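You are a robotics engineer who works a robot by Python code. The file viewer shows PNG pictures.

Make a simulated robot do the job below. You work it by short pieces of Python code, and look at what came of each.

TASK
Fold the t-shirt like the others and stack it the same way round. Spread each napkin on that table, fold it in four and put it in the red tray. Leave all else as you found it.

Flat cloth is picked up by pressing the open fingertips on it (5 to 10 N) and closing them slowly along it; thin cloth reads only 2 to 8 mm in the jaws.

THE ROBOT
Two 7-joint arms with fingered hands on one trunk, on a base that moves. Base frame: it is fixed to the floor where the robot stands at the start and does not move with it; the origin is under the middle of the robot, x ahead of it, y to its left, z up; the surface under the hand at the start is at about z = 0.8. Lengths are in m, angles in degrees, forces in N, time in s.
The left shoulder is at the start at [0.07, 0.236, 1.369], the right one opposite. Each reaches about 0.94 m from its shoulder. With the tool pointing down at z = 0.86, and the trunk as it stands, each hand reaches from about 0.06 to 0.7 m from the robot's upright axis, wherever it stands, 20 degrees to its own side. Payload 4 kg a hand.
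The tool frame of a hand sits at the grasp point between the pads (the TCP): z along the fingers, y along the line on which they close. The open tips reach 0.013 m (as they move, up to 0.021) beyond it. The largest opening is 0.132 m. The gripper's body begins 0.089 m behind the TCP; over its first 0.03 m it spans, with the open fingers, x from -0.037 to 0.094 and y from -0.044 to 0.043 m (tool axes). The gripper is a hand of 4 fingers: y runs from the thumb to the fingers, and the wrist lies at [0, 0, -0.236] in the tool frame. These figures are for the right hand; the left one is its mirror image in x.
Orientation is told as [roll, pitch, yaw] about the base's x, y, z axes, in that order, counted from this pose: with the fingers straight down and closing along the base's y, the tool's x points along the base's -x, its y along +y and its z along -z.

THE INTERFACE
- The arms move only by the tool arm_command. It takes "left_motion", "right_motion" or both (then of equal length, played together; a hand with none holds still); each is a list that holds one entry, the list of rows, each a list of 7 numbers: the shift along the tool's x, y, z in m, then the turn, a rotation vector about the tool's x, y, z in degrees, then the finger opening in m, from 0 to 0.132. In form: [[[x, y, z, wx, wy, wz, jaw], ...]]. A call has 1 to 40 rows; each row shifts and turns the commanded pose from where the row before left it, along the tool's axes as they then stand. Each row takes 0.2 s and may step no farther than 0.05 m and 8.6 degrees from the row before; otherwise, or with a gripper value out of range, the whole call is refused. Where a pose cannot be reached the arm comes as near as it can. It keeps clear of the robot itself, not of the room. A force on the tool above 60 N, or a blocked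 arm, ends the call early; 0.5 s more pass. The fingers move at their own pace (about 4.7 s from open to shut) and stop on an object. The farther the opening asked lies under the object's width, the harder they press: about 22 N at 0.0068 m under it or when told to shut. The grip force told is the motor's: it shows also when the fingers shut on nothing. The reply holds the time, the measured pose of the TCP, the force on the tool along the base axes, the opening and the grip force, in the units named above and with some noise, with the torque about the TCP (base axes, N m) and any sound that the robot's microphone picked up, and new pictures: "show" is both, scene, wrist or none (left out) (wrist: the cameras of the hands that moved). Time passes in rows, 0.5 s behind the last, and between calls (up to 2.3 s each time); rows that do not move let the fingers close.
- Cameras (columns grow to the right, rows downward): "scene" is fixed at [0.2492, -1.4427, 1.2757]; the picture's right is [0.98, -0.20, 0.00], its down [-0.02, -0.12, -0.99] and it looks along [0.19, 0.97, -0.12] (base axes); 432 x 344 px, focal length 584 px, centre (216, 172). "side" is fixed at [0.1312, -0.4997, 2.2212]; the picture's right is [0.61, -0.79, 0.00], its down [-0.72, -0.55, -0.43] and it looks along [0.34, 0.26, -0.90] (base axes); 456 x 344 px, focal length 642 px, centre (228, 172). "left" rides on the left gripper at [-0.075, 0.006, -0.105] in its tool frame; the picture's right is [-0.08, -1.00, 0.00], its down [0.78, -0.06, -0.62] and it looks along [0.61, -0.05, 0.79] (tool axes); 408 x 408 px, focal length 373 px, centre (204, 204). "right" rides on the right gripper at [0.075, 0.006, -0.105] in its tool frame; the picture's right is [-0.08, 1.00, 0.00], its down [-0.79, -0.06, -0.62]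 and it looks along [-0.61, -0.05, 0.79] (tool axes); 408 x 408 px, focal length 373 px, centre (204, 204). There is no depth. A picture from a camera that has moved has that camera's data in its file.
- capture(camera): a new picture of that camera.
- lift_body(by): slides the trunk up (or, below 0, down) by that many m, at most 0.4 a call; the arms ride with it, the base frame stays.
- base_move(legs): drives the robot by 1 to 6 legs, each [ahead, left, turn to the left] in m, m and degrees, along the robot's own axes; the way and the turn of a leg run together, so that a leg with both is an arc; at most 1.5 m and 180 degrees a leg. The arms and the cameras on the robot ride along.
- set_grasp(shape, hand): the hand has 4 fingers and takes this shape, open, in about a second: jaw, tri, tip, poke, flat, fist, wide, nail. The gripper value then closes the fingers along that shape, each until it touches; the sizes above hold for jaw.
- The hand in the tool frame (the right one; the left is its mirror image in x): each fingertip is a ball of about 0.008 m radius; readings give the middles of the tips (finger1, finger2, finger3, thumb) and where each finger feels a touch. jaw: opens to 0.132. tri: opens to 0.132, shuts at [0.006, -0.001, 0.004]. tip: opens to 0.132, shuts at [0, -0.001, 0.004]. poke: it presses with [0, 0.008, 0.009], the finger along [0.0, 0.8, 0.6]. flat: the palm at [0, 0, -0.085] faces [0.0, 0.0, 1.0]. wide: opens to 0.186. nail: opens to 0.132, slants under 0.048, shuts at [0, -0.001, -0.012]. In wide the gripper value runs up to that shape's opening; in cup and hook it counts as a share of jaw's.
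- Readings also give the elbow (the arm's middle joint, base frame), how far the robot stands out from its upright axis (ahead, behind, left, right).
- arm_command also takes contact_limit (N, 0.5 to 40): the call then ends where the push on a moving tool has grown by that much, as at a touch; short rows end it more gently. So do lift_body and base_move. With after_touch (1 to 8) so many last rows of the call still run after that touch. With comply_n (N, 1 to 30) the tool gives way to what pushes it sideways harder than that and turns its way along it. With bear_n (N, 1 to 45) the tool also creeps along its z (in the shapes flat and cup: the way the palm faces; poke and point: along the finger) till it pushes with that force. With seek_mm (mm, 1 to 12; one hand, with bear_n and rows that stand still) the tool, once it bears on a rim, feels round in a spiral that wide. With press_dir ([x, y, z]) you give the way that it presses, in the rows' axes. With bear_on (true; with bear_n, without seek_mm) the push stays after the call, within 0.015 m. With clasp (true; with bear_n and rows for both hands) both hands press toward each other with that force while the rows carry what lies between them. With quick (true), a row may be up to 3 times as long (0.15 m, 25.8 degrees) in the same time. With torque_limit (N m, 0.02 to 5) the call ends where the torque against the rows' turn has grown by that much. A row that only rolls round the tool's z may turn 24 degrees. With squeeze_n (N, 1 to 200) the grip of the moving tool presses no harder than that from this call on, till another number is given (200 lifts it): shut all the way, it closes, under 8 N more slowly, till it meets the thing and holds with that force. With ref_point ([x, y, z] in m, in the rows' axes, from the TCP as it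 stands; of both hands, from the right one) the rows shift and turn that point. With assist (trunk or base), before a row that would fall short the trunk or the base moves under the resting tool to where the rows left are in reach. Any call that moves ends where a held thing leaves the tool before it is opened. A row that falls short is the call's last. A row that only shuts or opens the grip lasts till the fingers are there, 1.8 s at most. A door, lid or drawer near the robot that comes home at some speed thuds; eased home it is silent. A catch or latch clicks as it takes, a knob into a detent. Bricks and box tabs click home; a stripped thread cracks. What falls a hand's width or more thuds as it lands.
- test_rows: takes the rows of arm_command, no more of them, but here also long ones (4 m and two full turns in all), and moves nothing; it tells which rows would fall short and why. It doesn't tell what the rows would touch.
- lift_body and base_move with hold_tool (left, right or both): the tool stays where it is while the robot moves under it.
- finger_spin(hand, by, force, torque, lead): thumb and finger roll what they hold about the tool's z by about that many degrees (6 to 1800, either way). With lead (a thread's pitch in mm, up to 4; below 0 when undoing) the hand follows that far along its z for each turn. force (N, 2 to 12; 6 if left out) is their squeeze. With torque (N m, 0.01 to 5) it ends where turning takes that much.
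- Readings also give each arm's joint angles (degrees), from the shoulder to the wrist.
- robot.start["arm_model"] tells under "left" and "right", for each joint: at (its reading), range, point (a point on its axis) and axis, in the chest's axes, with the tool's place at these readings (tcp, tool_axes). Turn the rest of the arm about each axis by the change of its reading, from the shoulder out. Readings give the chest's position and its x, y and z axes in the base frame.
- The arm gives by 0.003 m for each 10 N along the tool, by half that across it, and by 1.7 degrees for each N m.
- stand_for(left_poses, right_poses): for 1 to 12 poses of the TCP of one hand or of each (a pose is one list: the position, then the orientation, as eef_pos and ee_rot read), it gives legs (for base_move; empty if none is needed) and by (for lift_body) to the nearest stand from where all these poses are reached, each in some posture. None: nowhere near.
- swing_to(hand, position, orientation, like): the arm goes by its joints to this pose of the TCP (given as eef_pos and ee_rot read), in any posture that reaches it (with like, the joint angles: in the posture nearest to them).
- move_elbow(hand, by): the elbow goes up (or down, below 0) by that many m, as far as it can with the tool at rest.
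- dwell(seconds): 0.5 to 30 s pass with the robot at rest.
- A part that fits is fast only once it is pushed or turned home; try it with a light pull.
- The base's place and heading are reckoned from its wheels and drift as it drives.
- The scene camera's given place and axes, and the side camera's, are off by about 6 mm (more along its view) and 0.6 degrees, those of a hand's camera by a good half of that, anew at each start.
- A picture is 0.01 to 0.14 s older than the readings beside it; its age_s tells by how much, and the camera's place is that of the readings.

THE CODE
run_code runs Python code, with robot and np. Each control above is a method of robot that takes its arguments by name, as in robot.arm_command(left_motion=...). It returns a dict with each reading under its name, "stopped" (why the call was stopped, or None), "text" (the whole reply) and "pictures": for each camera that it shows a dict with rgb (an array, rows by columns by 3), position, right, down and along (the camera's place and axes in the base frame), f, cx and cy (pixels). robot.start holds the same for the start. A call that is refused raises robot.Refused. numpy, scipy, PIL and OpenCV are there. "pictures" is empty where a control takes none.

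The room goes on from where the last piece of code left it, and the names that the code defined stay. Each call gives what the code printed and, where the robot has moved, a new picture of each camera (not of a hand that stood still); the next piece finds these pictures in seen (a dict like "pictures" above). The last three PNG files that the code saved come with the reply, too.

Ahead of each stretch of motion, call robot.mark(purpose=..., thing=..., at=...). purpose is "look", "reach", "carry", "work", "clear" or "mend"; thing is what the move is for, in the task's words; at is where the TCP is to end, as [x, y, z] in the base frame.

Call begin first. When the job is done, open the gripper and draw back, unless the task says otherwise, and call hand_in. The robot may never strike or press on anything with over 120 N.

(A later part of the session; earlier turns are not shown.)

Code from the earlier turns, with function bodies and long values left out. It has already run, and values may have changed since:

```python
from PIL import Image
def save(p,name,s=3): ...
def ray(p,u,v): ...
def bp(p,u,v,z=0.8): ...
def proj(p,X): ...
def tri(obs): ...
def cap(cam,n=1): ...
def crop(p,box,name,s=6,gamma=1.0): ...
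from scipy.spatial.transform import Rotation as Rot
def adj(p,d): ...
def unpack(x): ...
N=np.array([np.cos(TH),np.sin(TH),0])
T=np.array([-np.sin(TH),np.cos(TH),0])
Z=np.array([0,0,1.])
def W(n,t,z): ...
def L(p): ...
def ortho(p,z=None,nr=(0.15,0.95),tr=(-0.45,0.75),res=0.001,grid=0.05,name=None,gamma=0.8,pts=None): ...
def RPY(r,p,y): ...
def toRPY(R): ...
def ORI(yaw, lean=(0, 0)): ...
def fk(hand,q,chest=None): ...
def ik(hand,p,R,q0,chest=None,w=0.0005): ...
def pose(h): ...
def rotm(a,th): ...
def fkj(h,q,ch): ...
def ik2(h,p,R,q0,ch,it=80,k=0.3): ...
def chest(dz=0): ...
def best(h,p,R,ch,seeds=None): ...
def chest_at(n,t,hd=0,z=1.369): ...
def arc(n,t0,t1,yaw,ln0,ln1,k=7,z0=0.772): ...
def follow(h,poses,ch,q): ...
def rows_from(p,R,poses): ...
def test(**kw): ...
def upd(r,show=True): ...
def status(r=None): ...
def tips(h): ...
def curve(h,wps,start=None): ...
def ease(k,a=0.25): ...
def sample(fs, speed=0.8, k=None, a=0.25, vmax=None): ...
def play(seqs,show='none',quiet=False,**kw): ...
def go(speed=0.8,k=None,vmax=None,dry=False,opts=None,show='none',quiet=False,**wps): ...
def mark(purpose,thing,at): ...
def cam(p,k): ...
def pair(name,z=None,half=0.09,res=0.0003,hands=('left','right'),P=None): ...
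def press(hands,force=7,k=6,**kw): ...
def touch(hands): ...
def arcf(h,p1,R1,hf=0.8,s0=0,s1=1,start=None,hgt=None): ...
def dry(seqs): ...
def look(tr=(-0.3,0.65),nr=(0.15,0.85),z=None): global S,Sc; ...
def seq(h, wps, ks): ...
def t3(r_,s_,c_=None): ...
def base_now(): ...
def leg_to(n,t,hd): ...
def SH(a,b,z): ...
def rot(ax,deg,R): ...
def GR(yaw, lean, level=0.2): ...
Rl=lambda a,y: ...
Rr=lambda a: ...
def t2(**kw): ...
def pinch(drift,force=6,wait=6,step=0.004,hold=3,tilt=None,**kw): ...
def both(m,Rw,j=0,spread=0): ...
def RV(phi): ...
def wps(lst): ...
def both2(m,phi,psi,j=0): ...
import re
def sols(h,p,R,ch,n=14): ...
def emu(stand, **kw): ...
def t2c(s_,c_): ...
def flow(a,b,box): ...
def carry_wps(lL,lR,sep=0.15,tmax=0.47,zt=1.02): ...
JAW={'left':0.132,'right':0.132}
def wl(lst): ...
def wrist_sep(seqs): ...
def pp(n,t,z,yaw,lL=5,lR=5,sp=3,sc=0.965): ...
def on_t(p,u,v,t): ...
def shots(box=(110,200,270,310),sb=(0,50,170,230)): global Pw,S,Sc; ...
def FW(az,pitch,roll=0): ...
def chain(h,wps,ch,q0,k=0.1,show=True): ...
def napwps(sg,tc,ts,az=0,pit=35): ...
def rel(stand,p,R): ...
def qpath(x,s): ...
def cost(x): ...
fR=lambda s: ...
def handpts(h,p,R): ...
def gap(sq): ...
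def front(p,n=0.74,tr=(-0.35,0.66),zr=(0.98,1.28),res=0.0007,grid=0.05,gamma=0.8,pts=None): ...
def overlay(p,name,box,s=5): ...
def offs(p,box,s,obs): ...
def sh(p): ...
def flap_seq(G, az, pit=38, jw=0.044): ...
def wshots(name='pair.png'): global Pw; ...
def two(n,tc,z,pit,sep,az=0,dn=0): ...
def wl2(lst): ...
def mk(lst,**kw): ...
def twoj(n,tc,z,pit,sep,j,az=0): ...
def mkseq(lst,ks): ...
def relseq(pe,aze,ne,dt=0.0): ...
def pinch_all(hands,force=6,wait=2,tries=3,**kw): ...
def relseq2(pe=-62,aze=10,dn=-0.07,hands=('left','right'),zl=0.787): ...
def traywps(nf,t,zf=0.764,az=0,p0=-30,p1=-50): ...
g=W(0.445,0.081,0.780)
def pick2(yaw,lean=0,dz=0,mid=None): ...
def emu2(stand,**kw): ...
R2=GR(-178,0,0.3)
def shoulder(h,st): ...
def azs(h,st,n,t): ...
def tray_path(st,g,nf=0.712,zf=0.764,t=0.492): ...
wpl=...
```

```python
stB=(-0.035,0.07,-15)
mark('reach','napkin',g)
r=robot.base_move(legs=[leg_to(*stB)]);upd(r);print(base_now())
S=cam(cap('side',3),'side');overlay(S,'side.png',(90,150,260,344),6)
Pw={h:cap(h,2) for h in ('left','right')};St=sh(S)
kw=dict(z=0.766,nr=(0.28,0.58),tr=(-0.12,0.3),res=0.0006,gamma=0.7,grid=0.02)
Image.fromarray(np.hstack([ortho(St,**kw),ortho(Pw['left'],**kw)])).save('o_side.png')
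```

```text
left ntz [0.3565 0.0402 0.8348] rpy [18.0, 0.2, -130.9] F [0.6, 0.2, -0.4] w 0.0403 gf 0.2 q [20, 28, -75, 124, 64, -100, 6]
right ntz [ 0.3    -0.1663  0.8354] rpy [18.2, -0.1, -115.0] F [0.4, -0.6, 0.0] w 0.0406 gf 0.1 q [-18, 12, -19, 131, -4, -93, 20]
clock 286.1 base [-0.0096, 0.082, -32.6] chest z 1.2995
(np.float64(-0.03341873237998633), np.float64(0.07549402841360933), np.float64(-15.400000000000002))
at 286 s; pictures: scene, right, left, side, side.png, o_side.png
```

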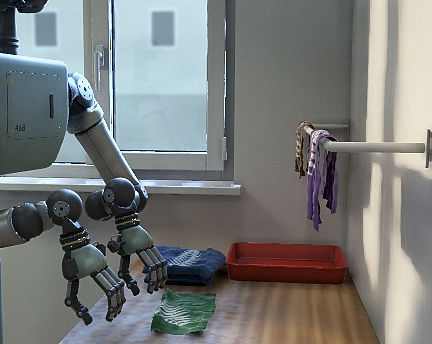

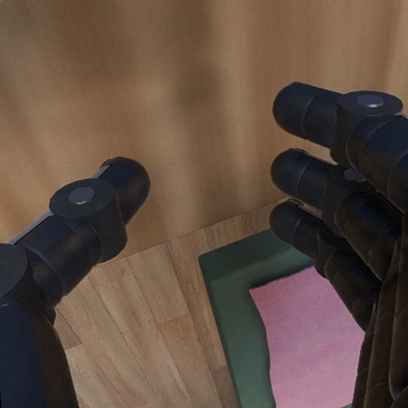

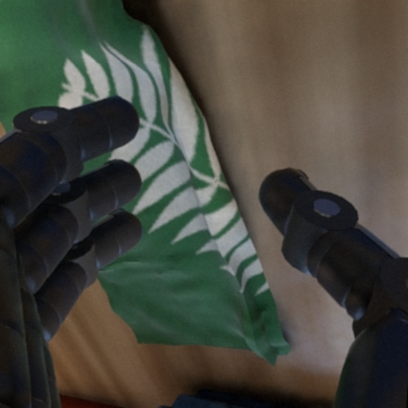

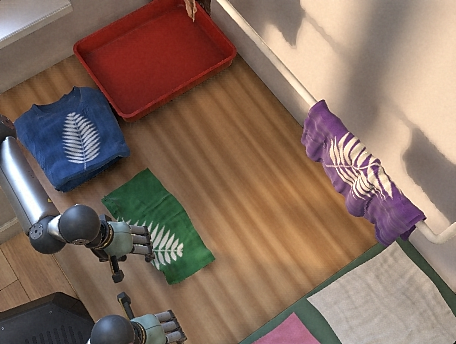

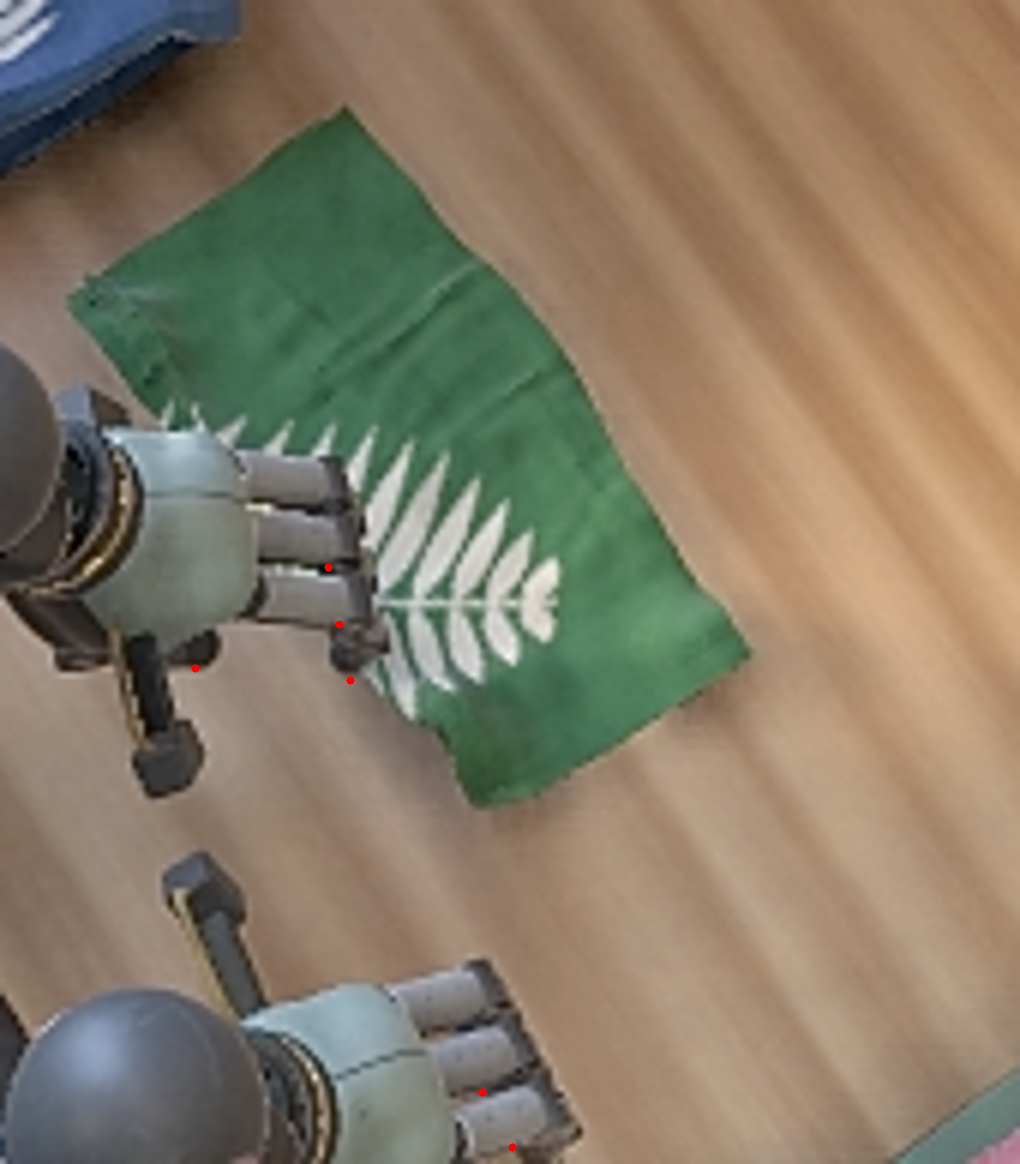

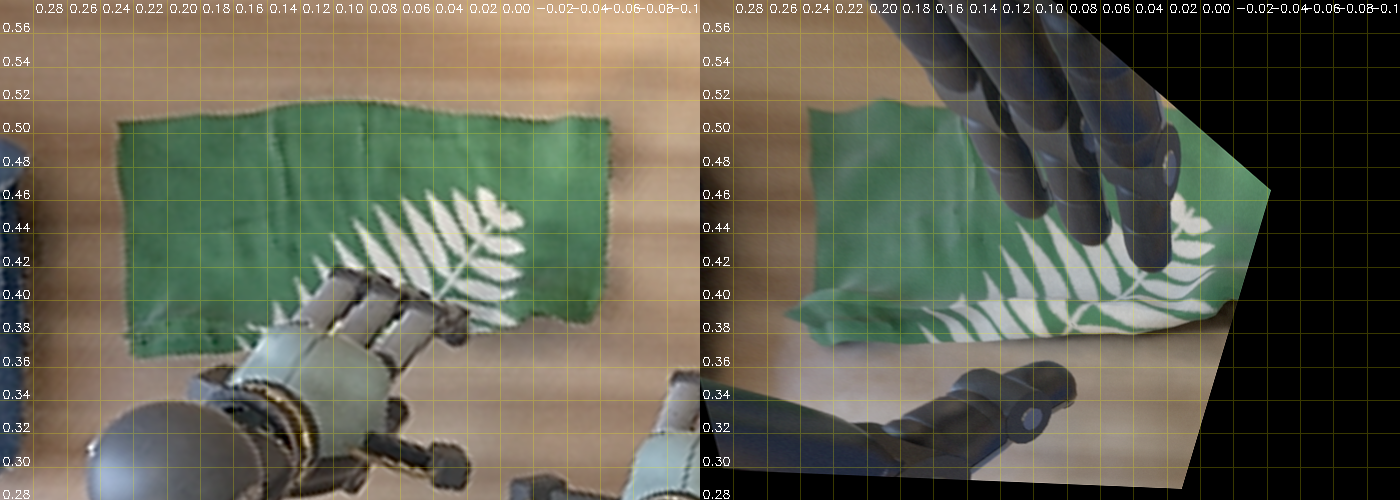

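```python
OFF=W(-0.0045,-0.012,0)
g=W(0.447,0.083,0.780);R2=GR(-178,0,0.3)
w={'left':[(W(0.42,0.068,0.835),GR(-148,2,8),0.056),(g+0.03*Z,R2,0.066),(g,R2,0.066)],
   'right':[(W(0.42,-0.20,0.91),FW(-12,-42),0.044),(W(0.55,-0.25,1.02),FW(-12,5),0.044)]}
sq=sample({h:curve(h,w[h])[0] for h in w},vmax=0.035,a=0.3);print(gap(sq))
mark('reach','napkin',g)
if dry(sq) and gap(sq)>0.012:
    r=play(sq)
    r=pinch_all(['left'],force=7,wait=5)
    wshots();look(tr=(-0.25,0.45),nr=(0.2,0.8))
```

```text
0.029
14 every row is in reach
left 
left ntz [0.4463 0.0813 0.7805] rpy [0.3, 0.0, 164.6] F [0.7, 0.2, 0.2] w 0.065 gf 0.0 q [11, 10, -36, 99, 52, -109, -89]
right ntz [ 0.5496 -0.252   1.0197] rpy [95.0, 0.2, -119.2] F [-1.6, -3.6, -1.8] w 0.0419 gf 0.1 q [37, 40, -86, 104, 68, -28, 31]
clock 289.3 base [-0.0097, 0.0817, -32.6] chest z 1.2991
left ntz [0.4466 0.0811 0.7725] rpy [0.5, 0.2, 164.7] F [0.6, 2.1, 8.5] w 0.002 gf 22.1 q [10, 9, -34, 98, 51, -107, -90]
right ntz [ 0.5489 -0.2517  1.0197] rpy [95.1, 0.2, -119.2] F [-1.4, -3.8, -1.4] w 0.0419 gf 0.0 q [37, 40, -86, 104, 68, -28, 32]
clock 300.3 base [-0.0097, 0.0817, -32.6] chest z 1.2991
left [] M tool [-0.09  -0.1    0.019] F tool [ 0.1 -2.1 -8.5]
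[[0.4471 0.0691 0.768 ]
 [0.4463 0.085  0.7716]] [[0.0001, 0.012, 0.0046], [-0.0002, -0.0039, 0.0009]]
at 301 s; pictures: scene, right, left, side, pair.png, o_side.png, scene_c.png
```

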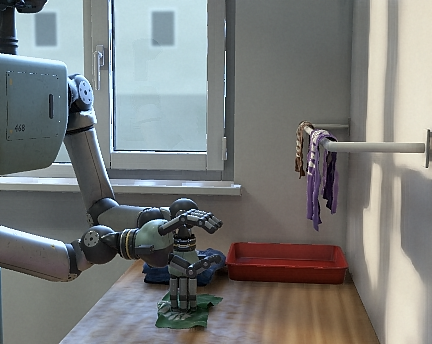

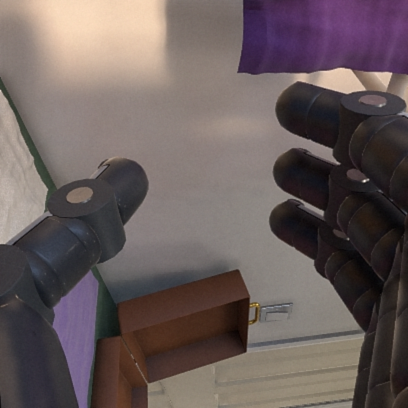

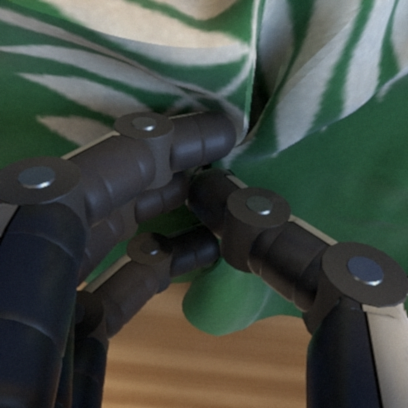

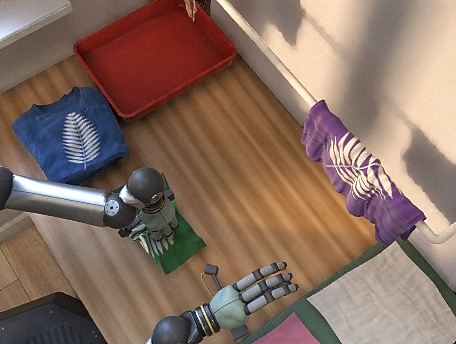

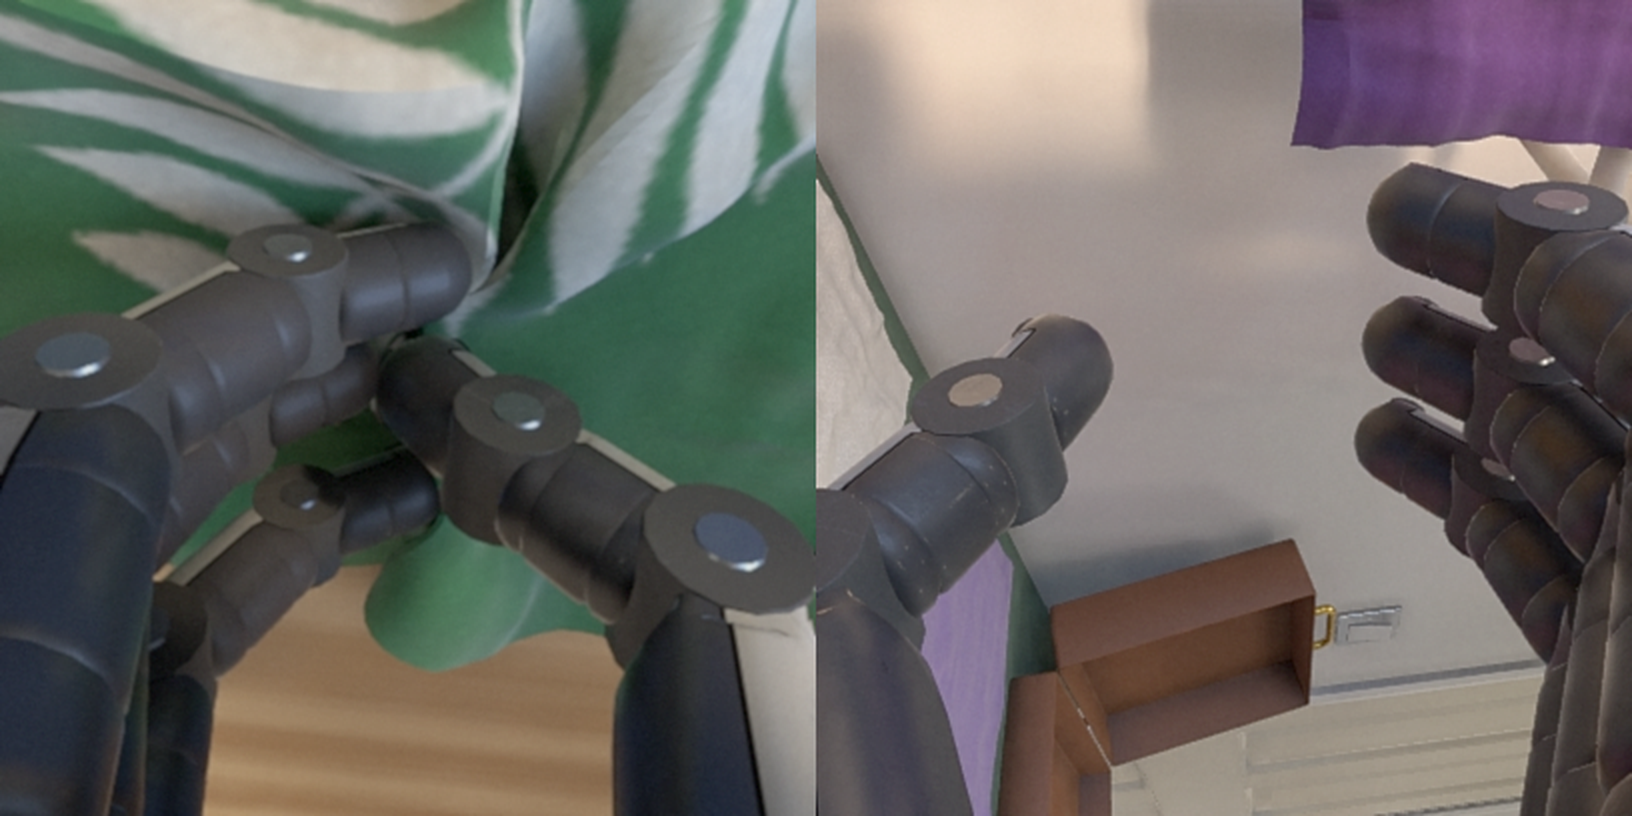

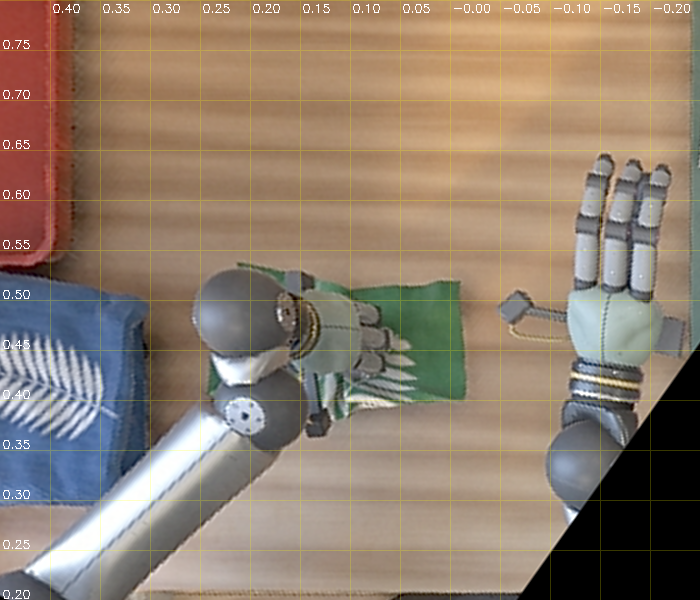

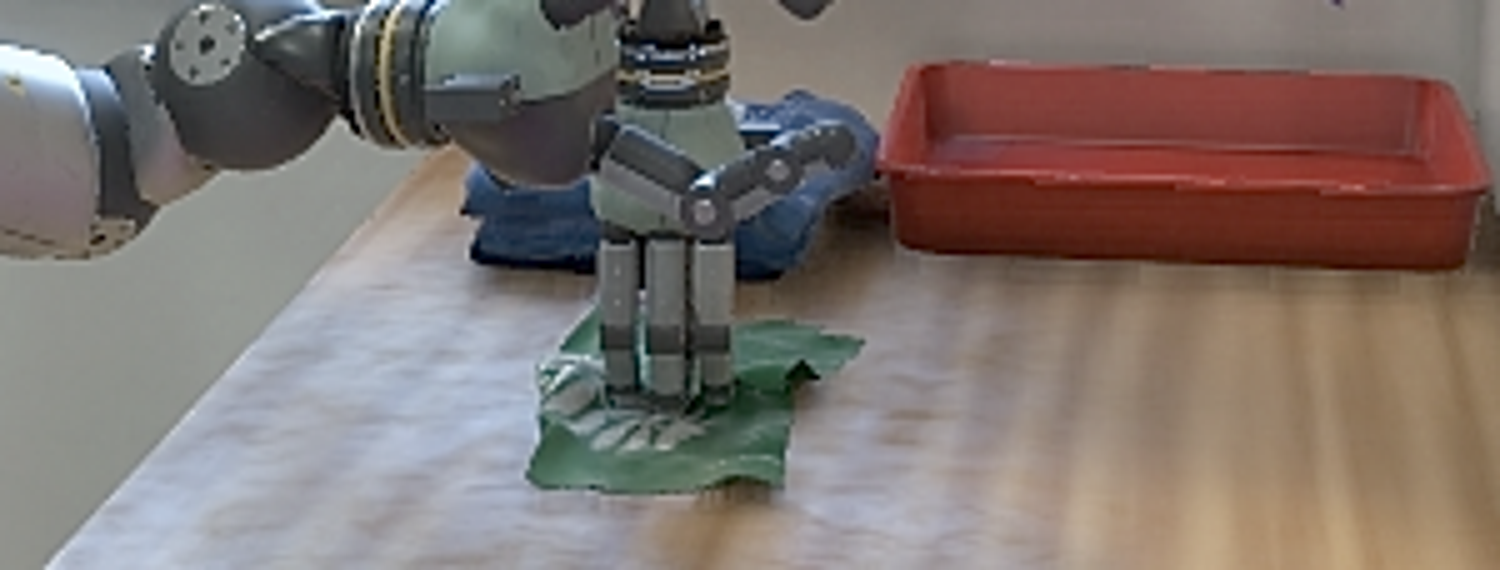

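```python
p,R=pose('left')
mark('work','napkin',W(0.75,0.49,0.79))
r=go(left=[(p+0.045*Z+0.003*N,R,0.0)],vmax=0.01)
wshots();Sc=cam(cap('scene',4),'scene');crop(Sc,(130,250,250,344),'scene_c.png',9,0.7)
S=cam(cap('side',3),'side');crop(S,(90,150,230,300),'side.png',7,0.7)
```

```text
left ntz [0.4493 0.0811 0.8147] rpy [0.2, 0.1, 164.7] F [0.6, 0.0, -0.4] w 0.0 gf 21.4 q [13, 13, -37, 104, 49, -114, -84]
right ntz [ 0.5492 -0.2518  1.0195] rpy [95.0, 0.2, -119.2] F [-1.5, -3.7, -1.5] w 0.0419 gf 0.0 q [37, 40, -86, 104, 68, -28, 31]
clock 302.2 base [-0.0097, 0.0817, -32.6] chest z 1.2992
at 302 s; pictures: scene, left, side, pair.png, scene_c.png, side.png
```

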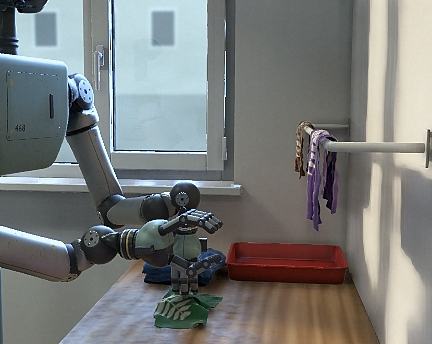

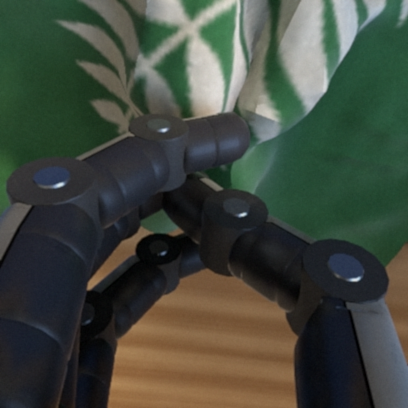

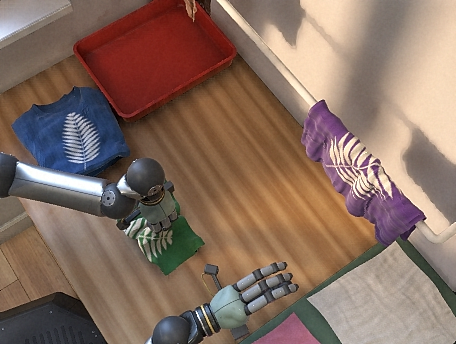

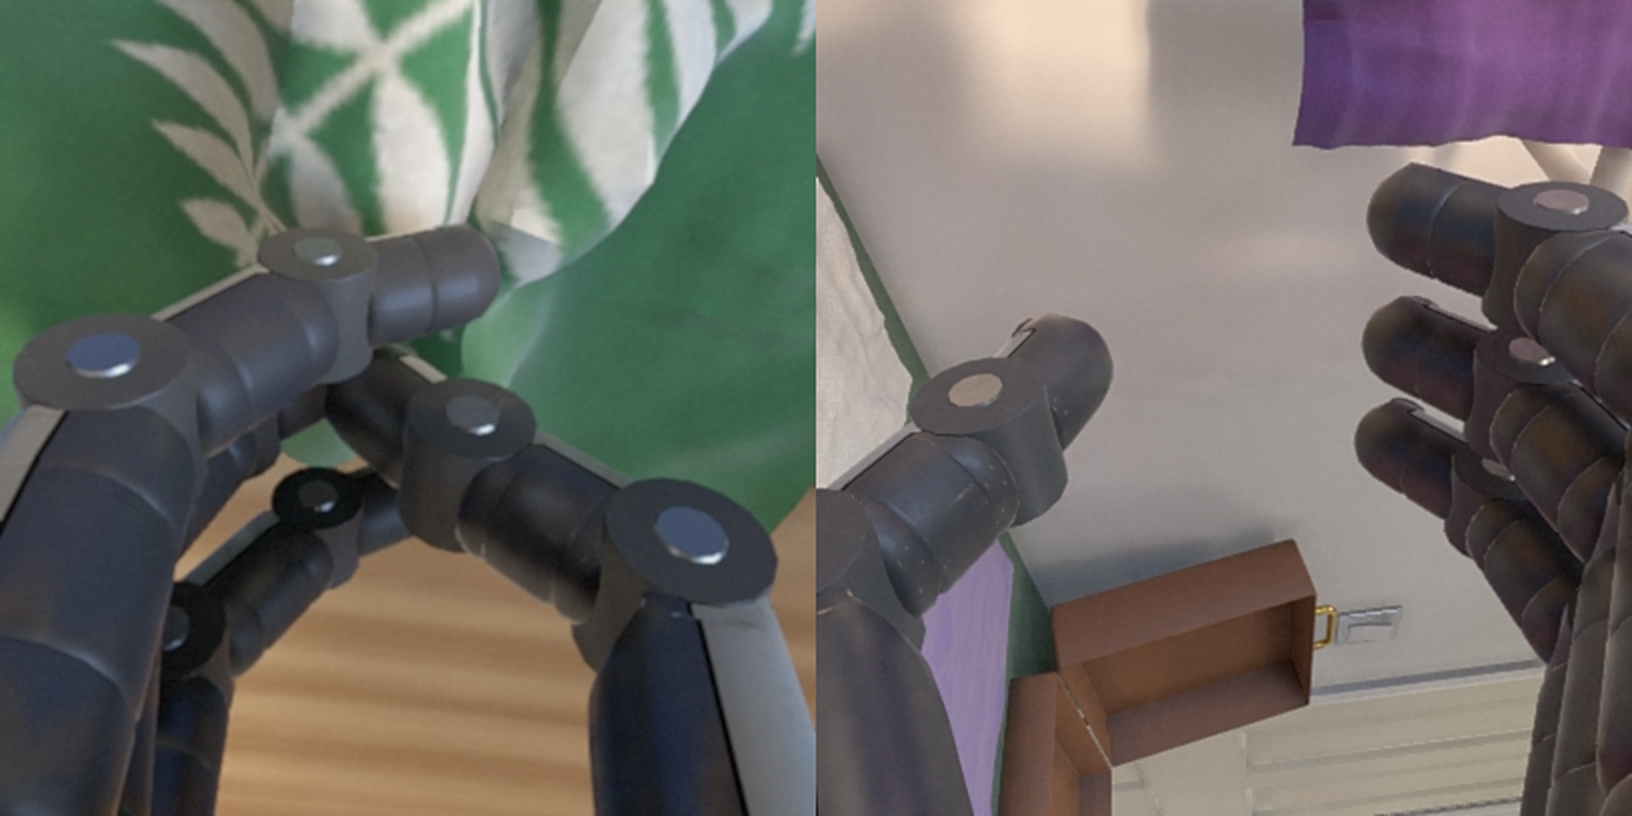

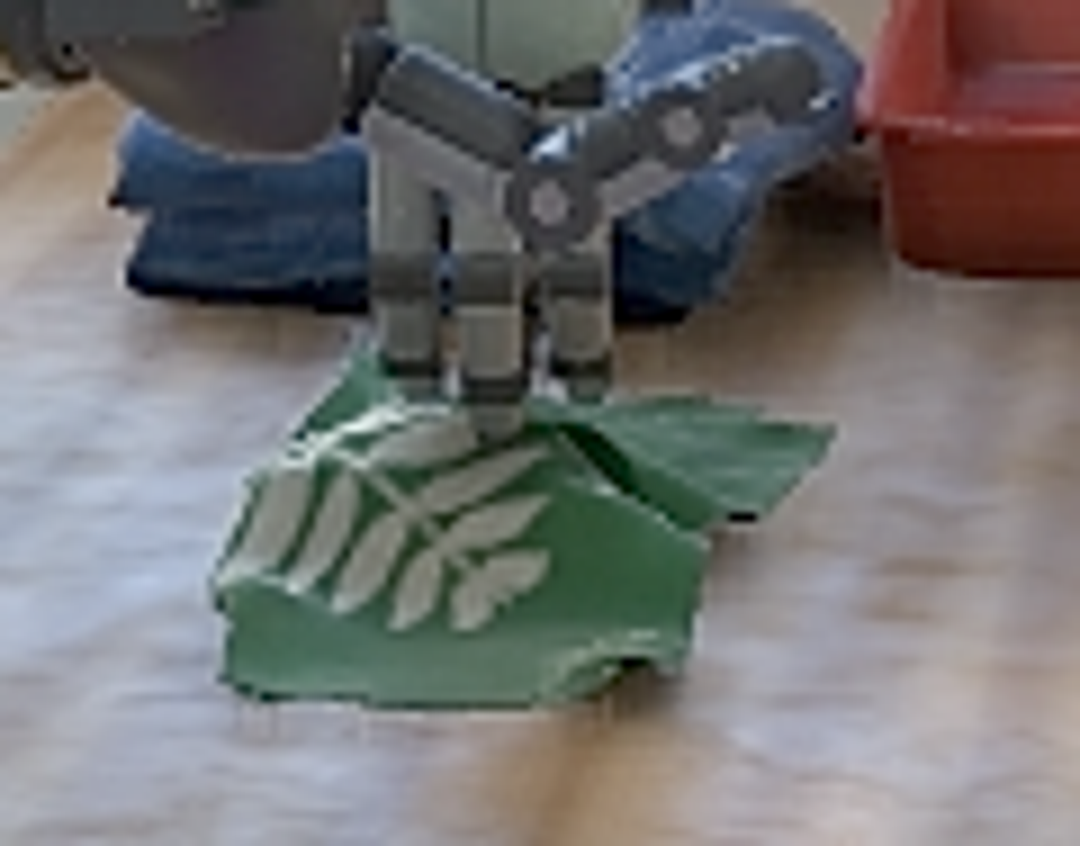

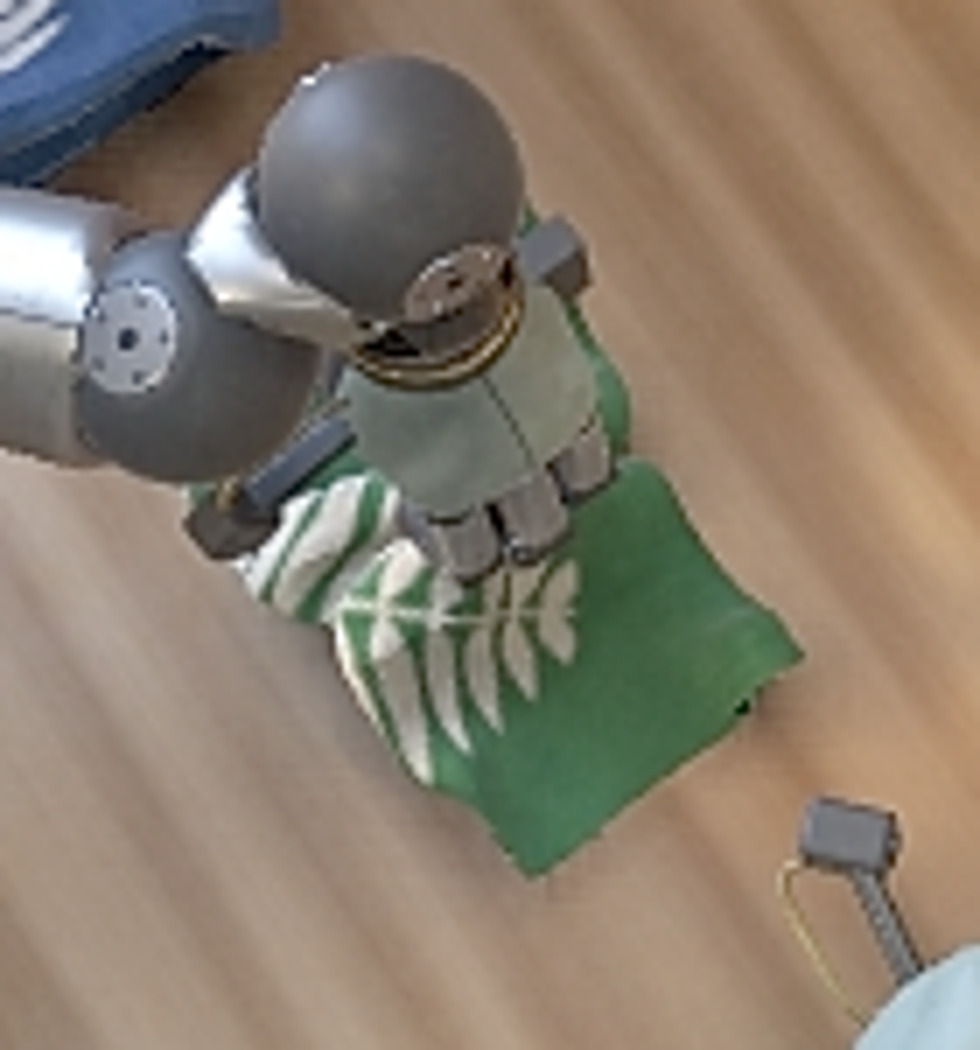

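```python
mark('mend','napkin',W(0.447,0.082,0.773))
R2=GR(-178,0,0.3)
r=go(left=[(W(0.4466,0.0811,0.7745),R2,0.0)],vmax=0.014)
rows=[[0,0,0,0,0,0,0.0]]+[[0,0,0,0,0,0,float(j)] for j in np.linspace(0.006,0.060,11)]+[[0,0,0,0,0,0,0.06]]*2
r=robot.arm_command(left_motion=[rows],bear_n=4);upd(r);JAW['left']=0.06
sq={'left':seq('left',[(W(0.4466,0.0811,0.785),R2,0.062),(W(0.4466,0.0811,0.80),R2,0.11)],[2,9])}
r=play(sq)
wshots();look(tr=(-0.25,0.45),nr=(0.2,0.8))
```

```text
left ntz [0.447  0.0811 0.7759] rpy [0.4, 0.1, 164.7] F [1.3, 0.6, 3.4] w 0.0 gf 22.4 q [10, 9, -34, 99, 50, -107, -88]
right ntz [ 0.549  -0.2519  1.0197] rpy [95.0, 0.2, -119.2] F [-1.6, -3.7, -1.5] w 0.0419 gf 0.0 q [37, 40, -86, 104, 68, -28, 31]
clock 303.4 base [-0.0097, 0.0817, -32.6] chest z 1.2993
left ntz [0.4465 0.0816 0.7726] rpy [0.1, 0.1, 164.6] F [0.3, -0.3, 2.1] w 0.0449 gf 7.1 q [10, 9, -34, 98, 49, -107, -88]
right ntz [ 0.5492 -0.2518  1.0193] rpy [95.0, 0.2, -119.2] F [-1.6, -3.7, -1.4] w 0.0419 gf 0.1 q [37, 40, -86, 104, 68, -28, 32]
clock 307.7 base [-0.0097, 0.0817, -32.6] chest z 1.2992
left ntz [0.4464 0.0813 0.7988] rpy [0.6, 0.0, 165.1] F [0.7, 0.2, -0.5] w 0.0881 gf 0.0 q [11, 11, -35, 102, 49, -111, -85]
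right ntz [ 0.5492 -0.2518  1.0194] rpy [95.0, 0.2, -119.2] F [-1.6, -3.8, -1.5] w 0.0419 gf 0.0 q [37, 40, -86, 104, 68, -28, 31]
clock 310.4 base [-0.0097, 0.0817, -32.6] chest z 1.2992
at 311 s; pictures: scene, left, side, pair.png, o_side.png, scene_c.png
```

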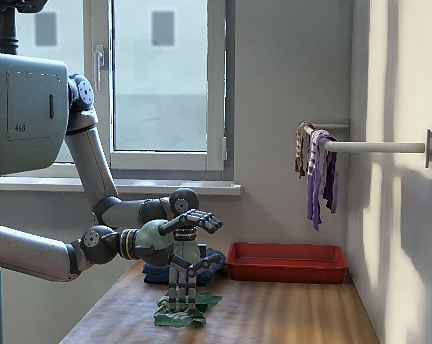

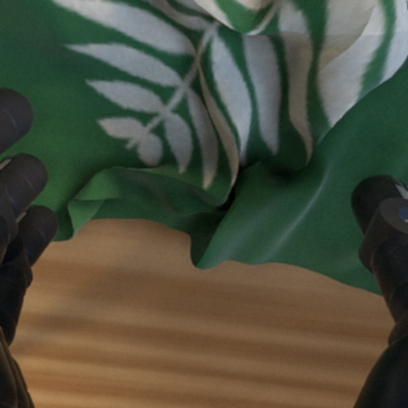

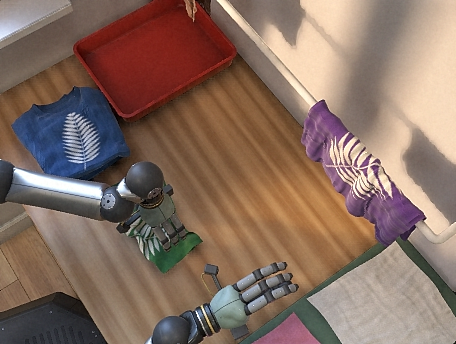

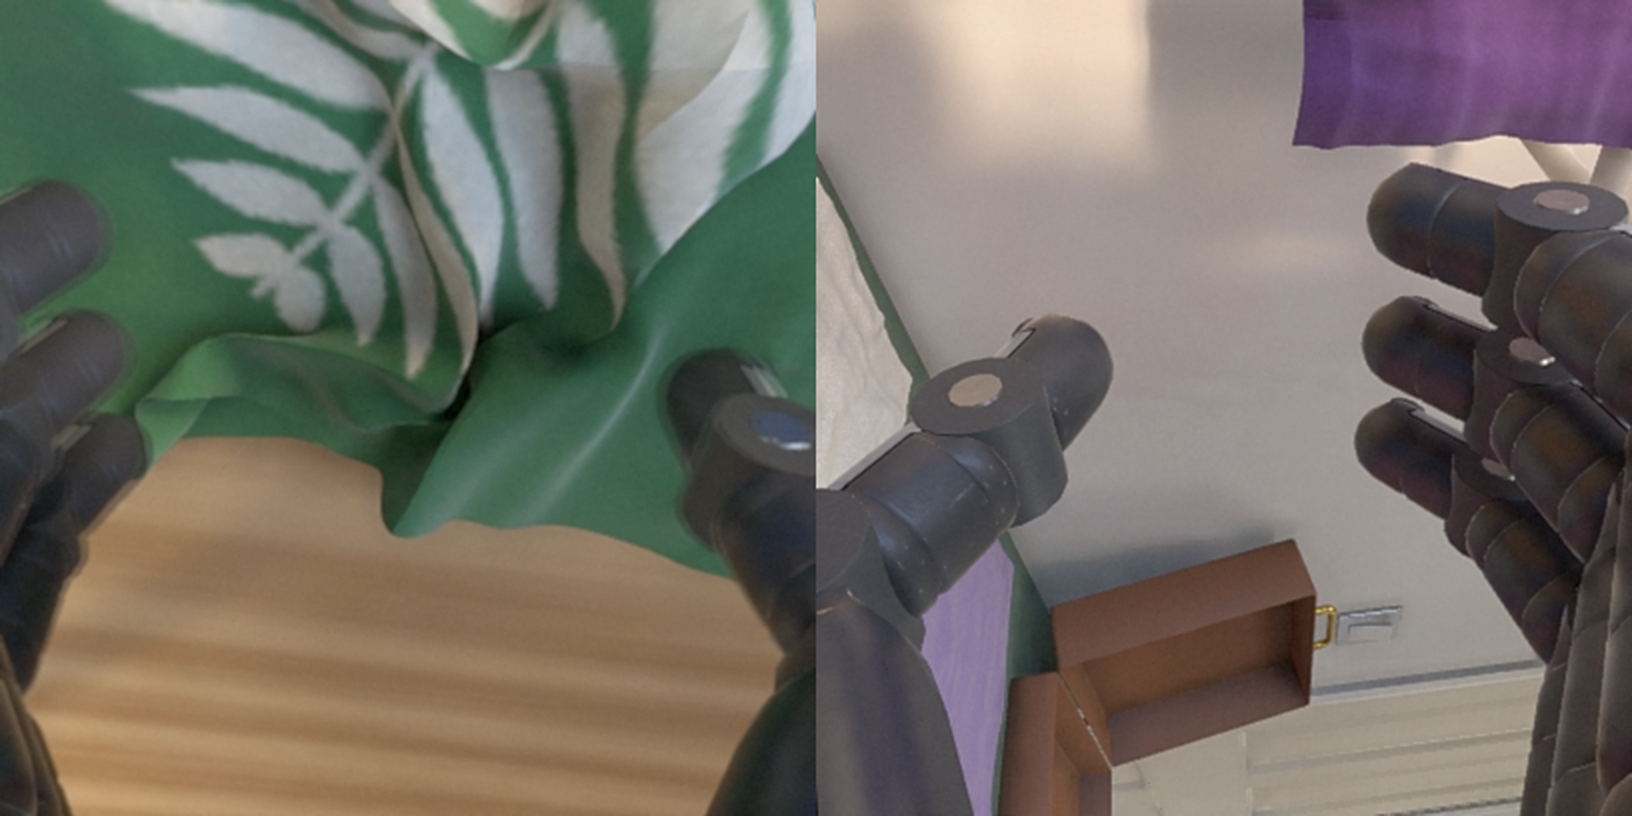

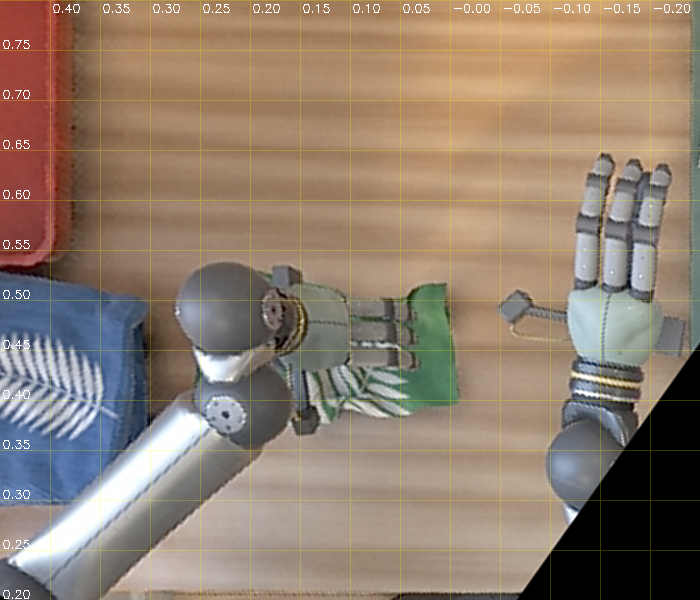

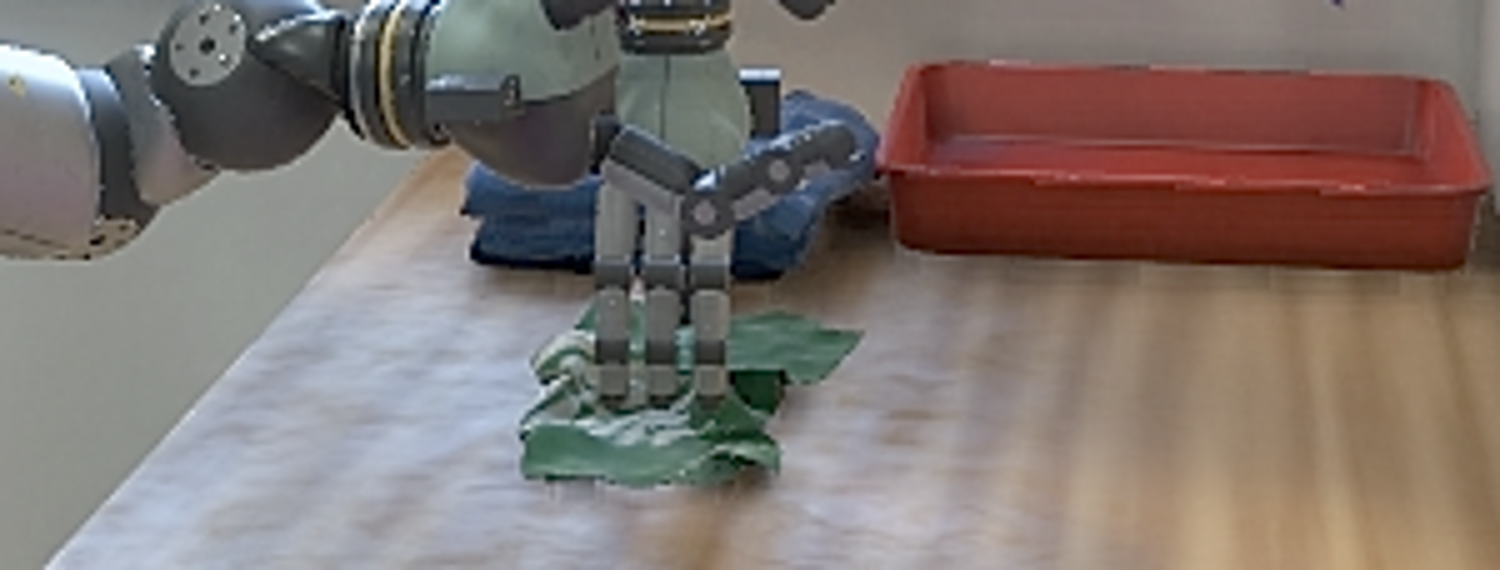

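```python
def pr(cn,ct,z,psi,sep,lean=(0,0),splay=(0,0),j=0.0):
    # hands on a line turned psi (cw) from +t, thumbs on the robot's side; lean>0 toward thumbs, splay>0 wrists apart
    v=np.sin(np.radians(psi))*N+np.cos(np.radians(psi))*T;out={}
    for i,(h,sg) in enumerate((('left',1),('right',-1))):
        out[h]=(W(cn,ct,z)+sg*sep/2*v,GR(-90-psi,-sg*splay[i],lean[i]),j)
    return out
def wlp(lst):
    ps=[pr(*a) for a in lst];return {h:[p[h] for p in ps] for h in('left','right')}
def tt(lst,stand=None):
    w=wlp(lst)
    s=t2(**w) if stand is None else emu2(stand,**w)
    return re.sub(r'; (another posture|the last pose|with assist|no clear)[^|]*',' ',s)
x=pr(0.39,0.11,0.8,0,0.2,splay=(20,20));print([L(x[h][0]-0.236*x[h][1][:,2]).round(2) for h in x])
pick=[(0.40,0.11,0.84,-3,0.2,(15,15)),(0.39,0.11,0.775,-3,0.2,(4,4)),(0.42,0.09,0.90,0,0.22,(20,20))]
print(tt(pick))
for psi in(65,80,90):
    for ln in[(20,0),(35,10)]:
        lay=[(0.47,-0.03,0.905,psi*0.6,0.23,(20,10)),(0.49,-0.10,0.895,psi,0.23,(ln[0]*0.6,ln[1])),(0.49-0.13*np.cos(np.radians(psi)),-0.10+0.13*np.sin(np.radians(psi)),0.79,psi,0.23,ln)]
        print(psi,ln,tt(pick+lay))
```

```text
[array([0.39, 0.29, 1.02]), array([ 0.39, -0.07,  1.02])]
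every row is in reach
65 (20, 0) left hand would fall short: row 6 (row 6: the arm would meet the robot's body; short by 0.073 m and 4.0 degrees | right hand would fall short: row 4, 5, 6 (row 4: joint 6 at its end (1 is at the shoulder); short by 0.024 m and 9.0 degrees 
65 (35, 10) left hand would fall short: row 5, 6 (row 5: the arm would meet the robot's body; short by 0.02 m and 4.0 degrees | right hand would fall short: row 4, 5, 6 (row 4: joint 6 at its end (1 is at the shoulder); short by 0.024 m and 9.0 degrees 
80 (20, 0) left hand would fall short: row 6 (row 6: the arm would meet the robot's body; short by 0.103 m and 5.0 degrees | right hand would fall short: row 4, 5, 6 (row 4: joint 6 at its end (1 is at the shoulder); short by 0.029 m and 15.0 degrees 
80 (35, 10) left hand would fall short: row 5, 6 (row 5: the arm would meet the robot's body; short by 0.045 m and 11.0 degrees | right hand would fall short: row 4, 5, 6 (row 4: joint 6 at its end (1 is at the shoulder); short by 0.029 m and 15.0 degrees 
90 (20, 0) left hand would fall short: row 5, 6 (row 5: the arm would meet the robot's body; short by 0.028 m and 7.0 degrees | right hand would fall short: row 4, 5, 6 (row 4: joint 6 at its end (1 is at the shoulder); short by 0.034 m and 21.0 degrees 
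90 (35, 10) left hand would fall short: row 5, 6 (row 5: the arm would meet the robot's body; short by 0.058 m and 14.0 degrees | right hand would fall short: row 4, 5, 6 (row 4: joint 6 at its end (1 is at the shoulder); short by 0.034 m and 21.0 degrees
at 311 s; pictures: scene, side
```

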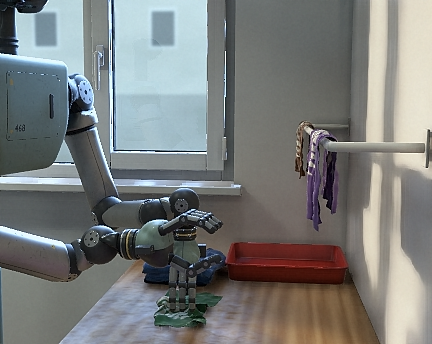

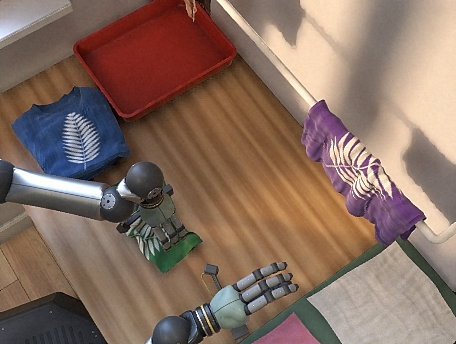

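```python
base=[(0.45,0.11,0.83,0,0.21,(10,10),(0,0),0.09),(0.45,0.11,0.775,0,0.21,(0,0),(0,0),0.09),(0.45,0.10,0.775,0,0.25,(0,0),(0,0),0.09)]
def short(s): return re.sub(r'\(1 is at the shoulder\)|hand would fall short','',s)
for psi in(60,75,90):
    for cn,ct in[(0.46,0.0),(0.48,-0.03),(0.48,0.03),(0.50,-0.06)]:
        lst=base+[(0.45+(cn-0.45)*f,0.10+(ct-0.10)*f,0.775,psi*f,0.25,(0,0),(0,0),0.09) for f in(0.5,1)]
        print(psi,cn,ct,short(tt(lst)))
print('ridge2')
for psi in(0,-15,-30):
  for sp in[(30,30),(45,15)]:
    for cn,ct in[(0.48,-0.03),(0.48,0.02)]:
        lst=[(cn,ct,0.86,psi,0.16,(20,20),(sp[0]*0.7,sp[1]*0.7),0.07),(cn,ct,0.775,psi,0.09,(0,0),sp,0.07),(cn+0.02,ct,0.89,psi,0.09,(15,15),sp,0.0),(cn-0.08,ct,0.79,psi,0.09,(35,35),sp,0.0)]
        print(psi,sp,cn,ct,short(tt(lst)))
```

```text
60 0.46 0.0 right : row 2, 3 (row 2: the arm would meet the robot's body; short by 0.028 m and 5.0 degrees 
60 0.48 -0.03 right : row 2, 3 (row 2: the arm would meet the robot's body; short by 0.028 m and 5.0 degrees 
60 0.48 0.03 right : row 2, 3 (row 2: the arm would meet the robot's body; short by 0.028 m and 5.0 degrees 
60 0.5 -0.06 right : row 2, 3 (row 2: the arm would meet the robot's body; short by 0.028 m and 5.0 degrees 
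75 0.46 0.0 right : row 2, 3 (row 2: the arm would meet the robot's body; short by 0.028 m and 5.0 degrees 
75 0.48 -0.03 right : row 2, 3 (row 2: the arm would meet the robot's body; short by 0.028 m and 5.0 degrees 
75 0.48 0.03 right : row 2, 3 (row 2: the arm would meet the robot's body; short by 0.028 m and 5.0 degrees 
75 0.5 -0.06 right : row 2, 3 (row 2: the arm would meet the robot's body; short by 0.028 m and 5.0 degrees 
90 0.46 0.0 right : row 2, 3 (row 2: the arm would meet the robot's body; short by 0.028 m and 5.0 degrees 
90 0.48 -0.03 right : row 2, 3 (row 2: the arm would meet the robot's body; short by 0.028 m and 5.0 degrees 
90 0.48 0.03 right : row 2, 3 (row 2: the arm would meet the robot's body; short by 0.028 m and 5.0 degrees 
90 0.5 -0.06 right : row 2, 3 (row 2: the arm would meet the robot's body; short by 0.028 m and 5.0 degrees 
ridge2
0 (30, 30) 0.48 -0.03 left : row 2, 3, 4 (row 2: the arm would meet the robot's body; short by 0.072 m and 17.0 degrees 
0 (30, 30) 0.48 0.02 left : row 2, 4 (row 2: the arm would meet the robot's body; short by 0.027 m and 6.0 degrees 
0 (45, 15) 0.48 -0.03 left : row 1, 2, 3, 4 (row 1: the arm would meet the robot's body; short by 0.015 m and 19.0 degrees 
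0 (45, 15) 0.48 0.02 left : row 1, 2, 3, 4 (row 1: the arm would meet the robot's body; short by 0.007 m and 9.0 degrees 
-15 (30, 30) 0.48 -0.03 left : row 2, 3, 4 (row 2: the arm would meet the robot's body; short by 0.066 m and 16.0 degrees 
-15 (30, 30) 0.48 0.02 left : row 2, 3, 4 (row 2: the arm would meet the robot's body; short by 0.061 m and 14.0 degrees 
-15 (45, 15) 0.48 -0.03 left : row 1, 2, 3, 4 (row 1: the arm would meet the robot's body; short by 0.018 m and 29.0 degrees 
-15 (45, 15) 0.48 0.02 left : row 1, 2, 3, 4 (row 1: the arm would meet the robot's body; short by 0.014 m and 24.0 degrees 
-30 (30, 30) 0.48 -0.03 left : row 2 (row 2: the arm would meet the robot's body; short by 0.047 m and 11.0 degrees 
-30 (30, 30) 0.48 0.02 left : row 2, 3 (row 2: the arm would meet the robot's body; short by 0.052 m and 12.0 degrees 
-30 (45, 15) 0.48 -0.03 left : row 1, 2, 3, 4 (row 1: the arm would meet the robot's body; short by 0.023 m and 40.0 degrees 
-30 (45, 15) 0.48 0.02 left : row 1, 2, 3, 4 (row 1: the arm would meet the robot's body; short by 0.018 m and 36.0 degrees
at 311 s; pictures: scene, side
```

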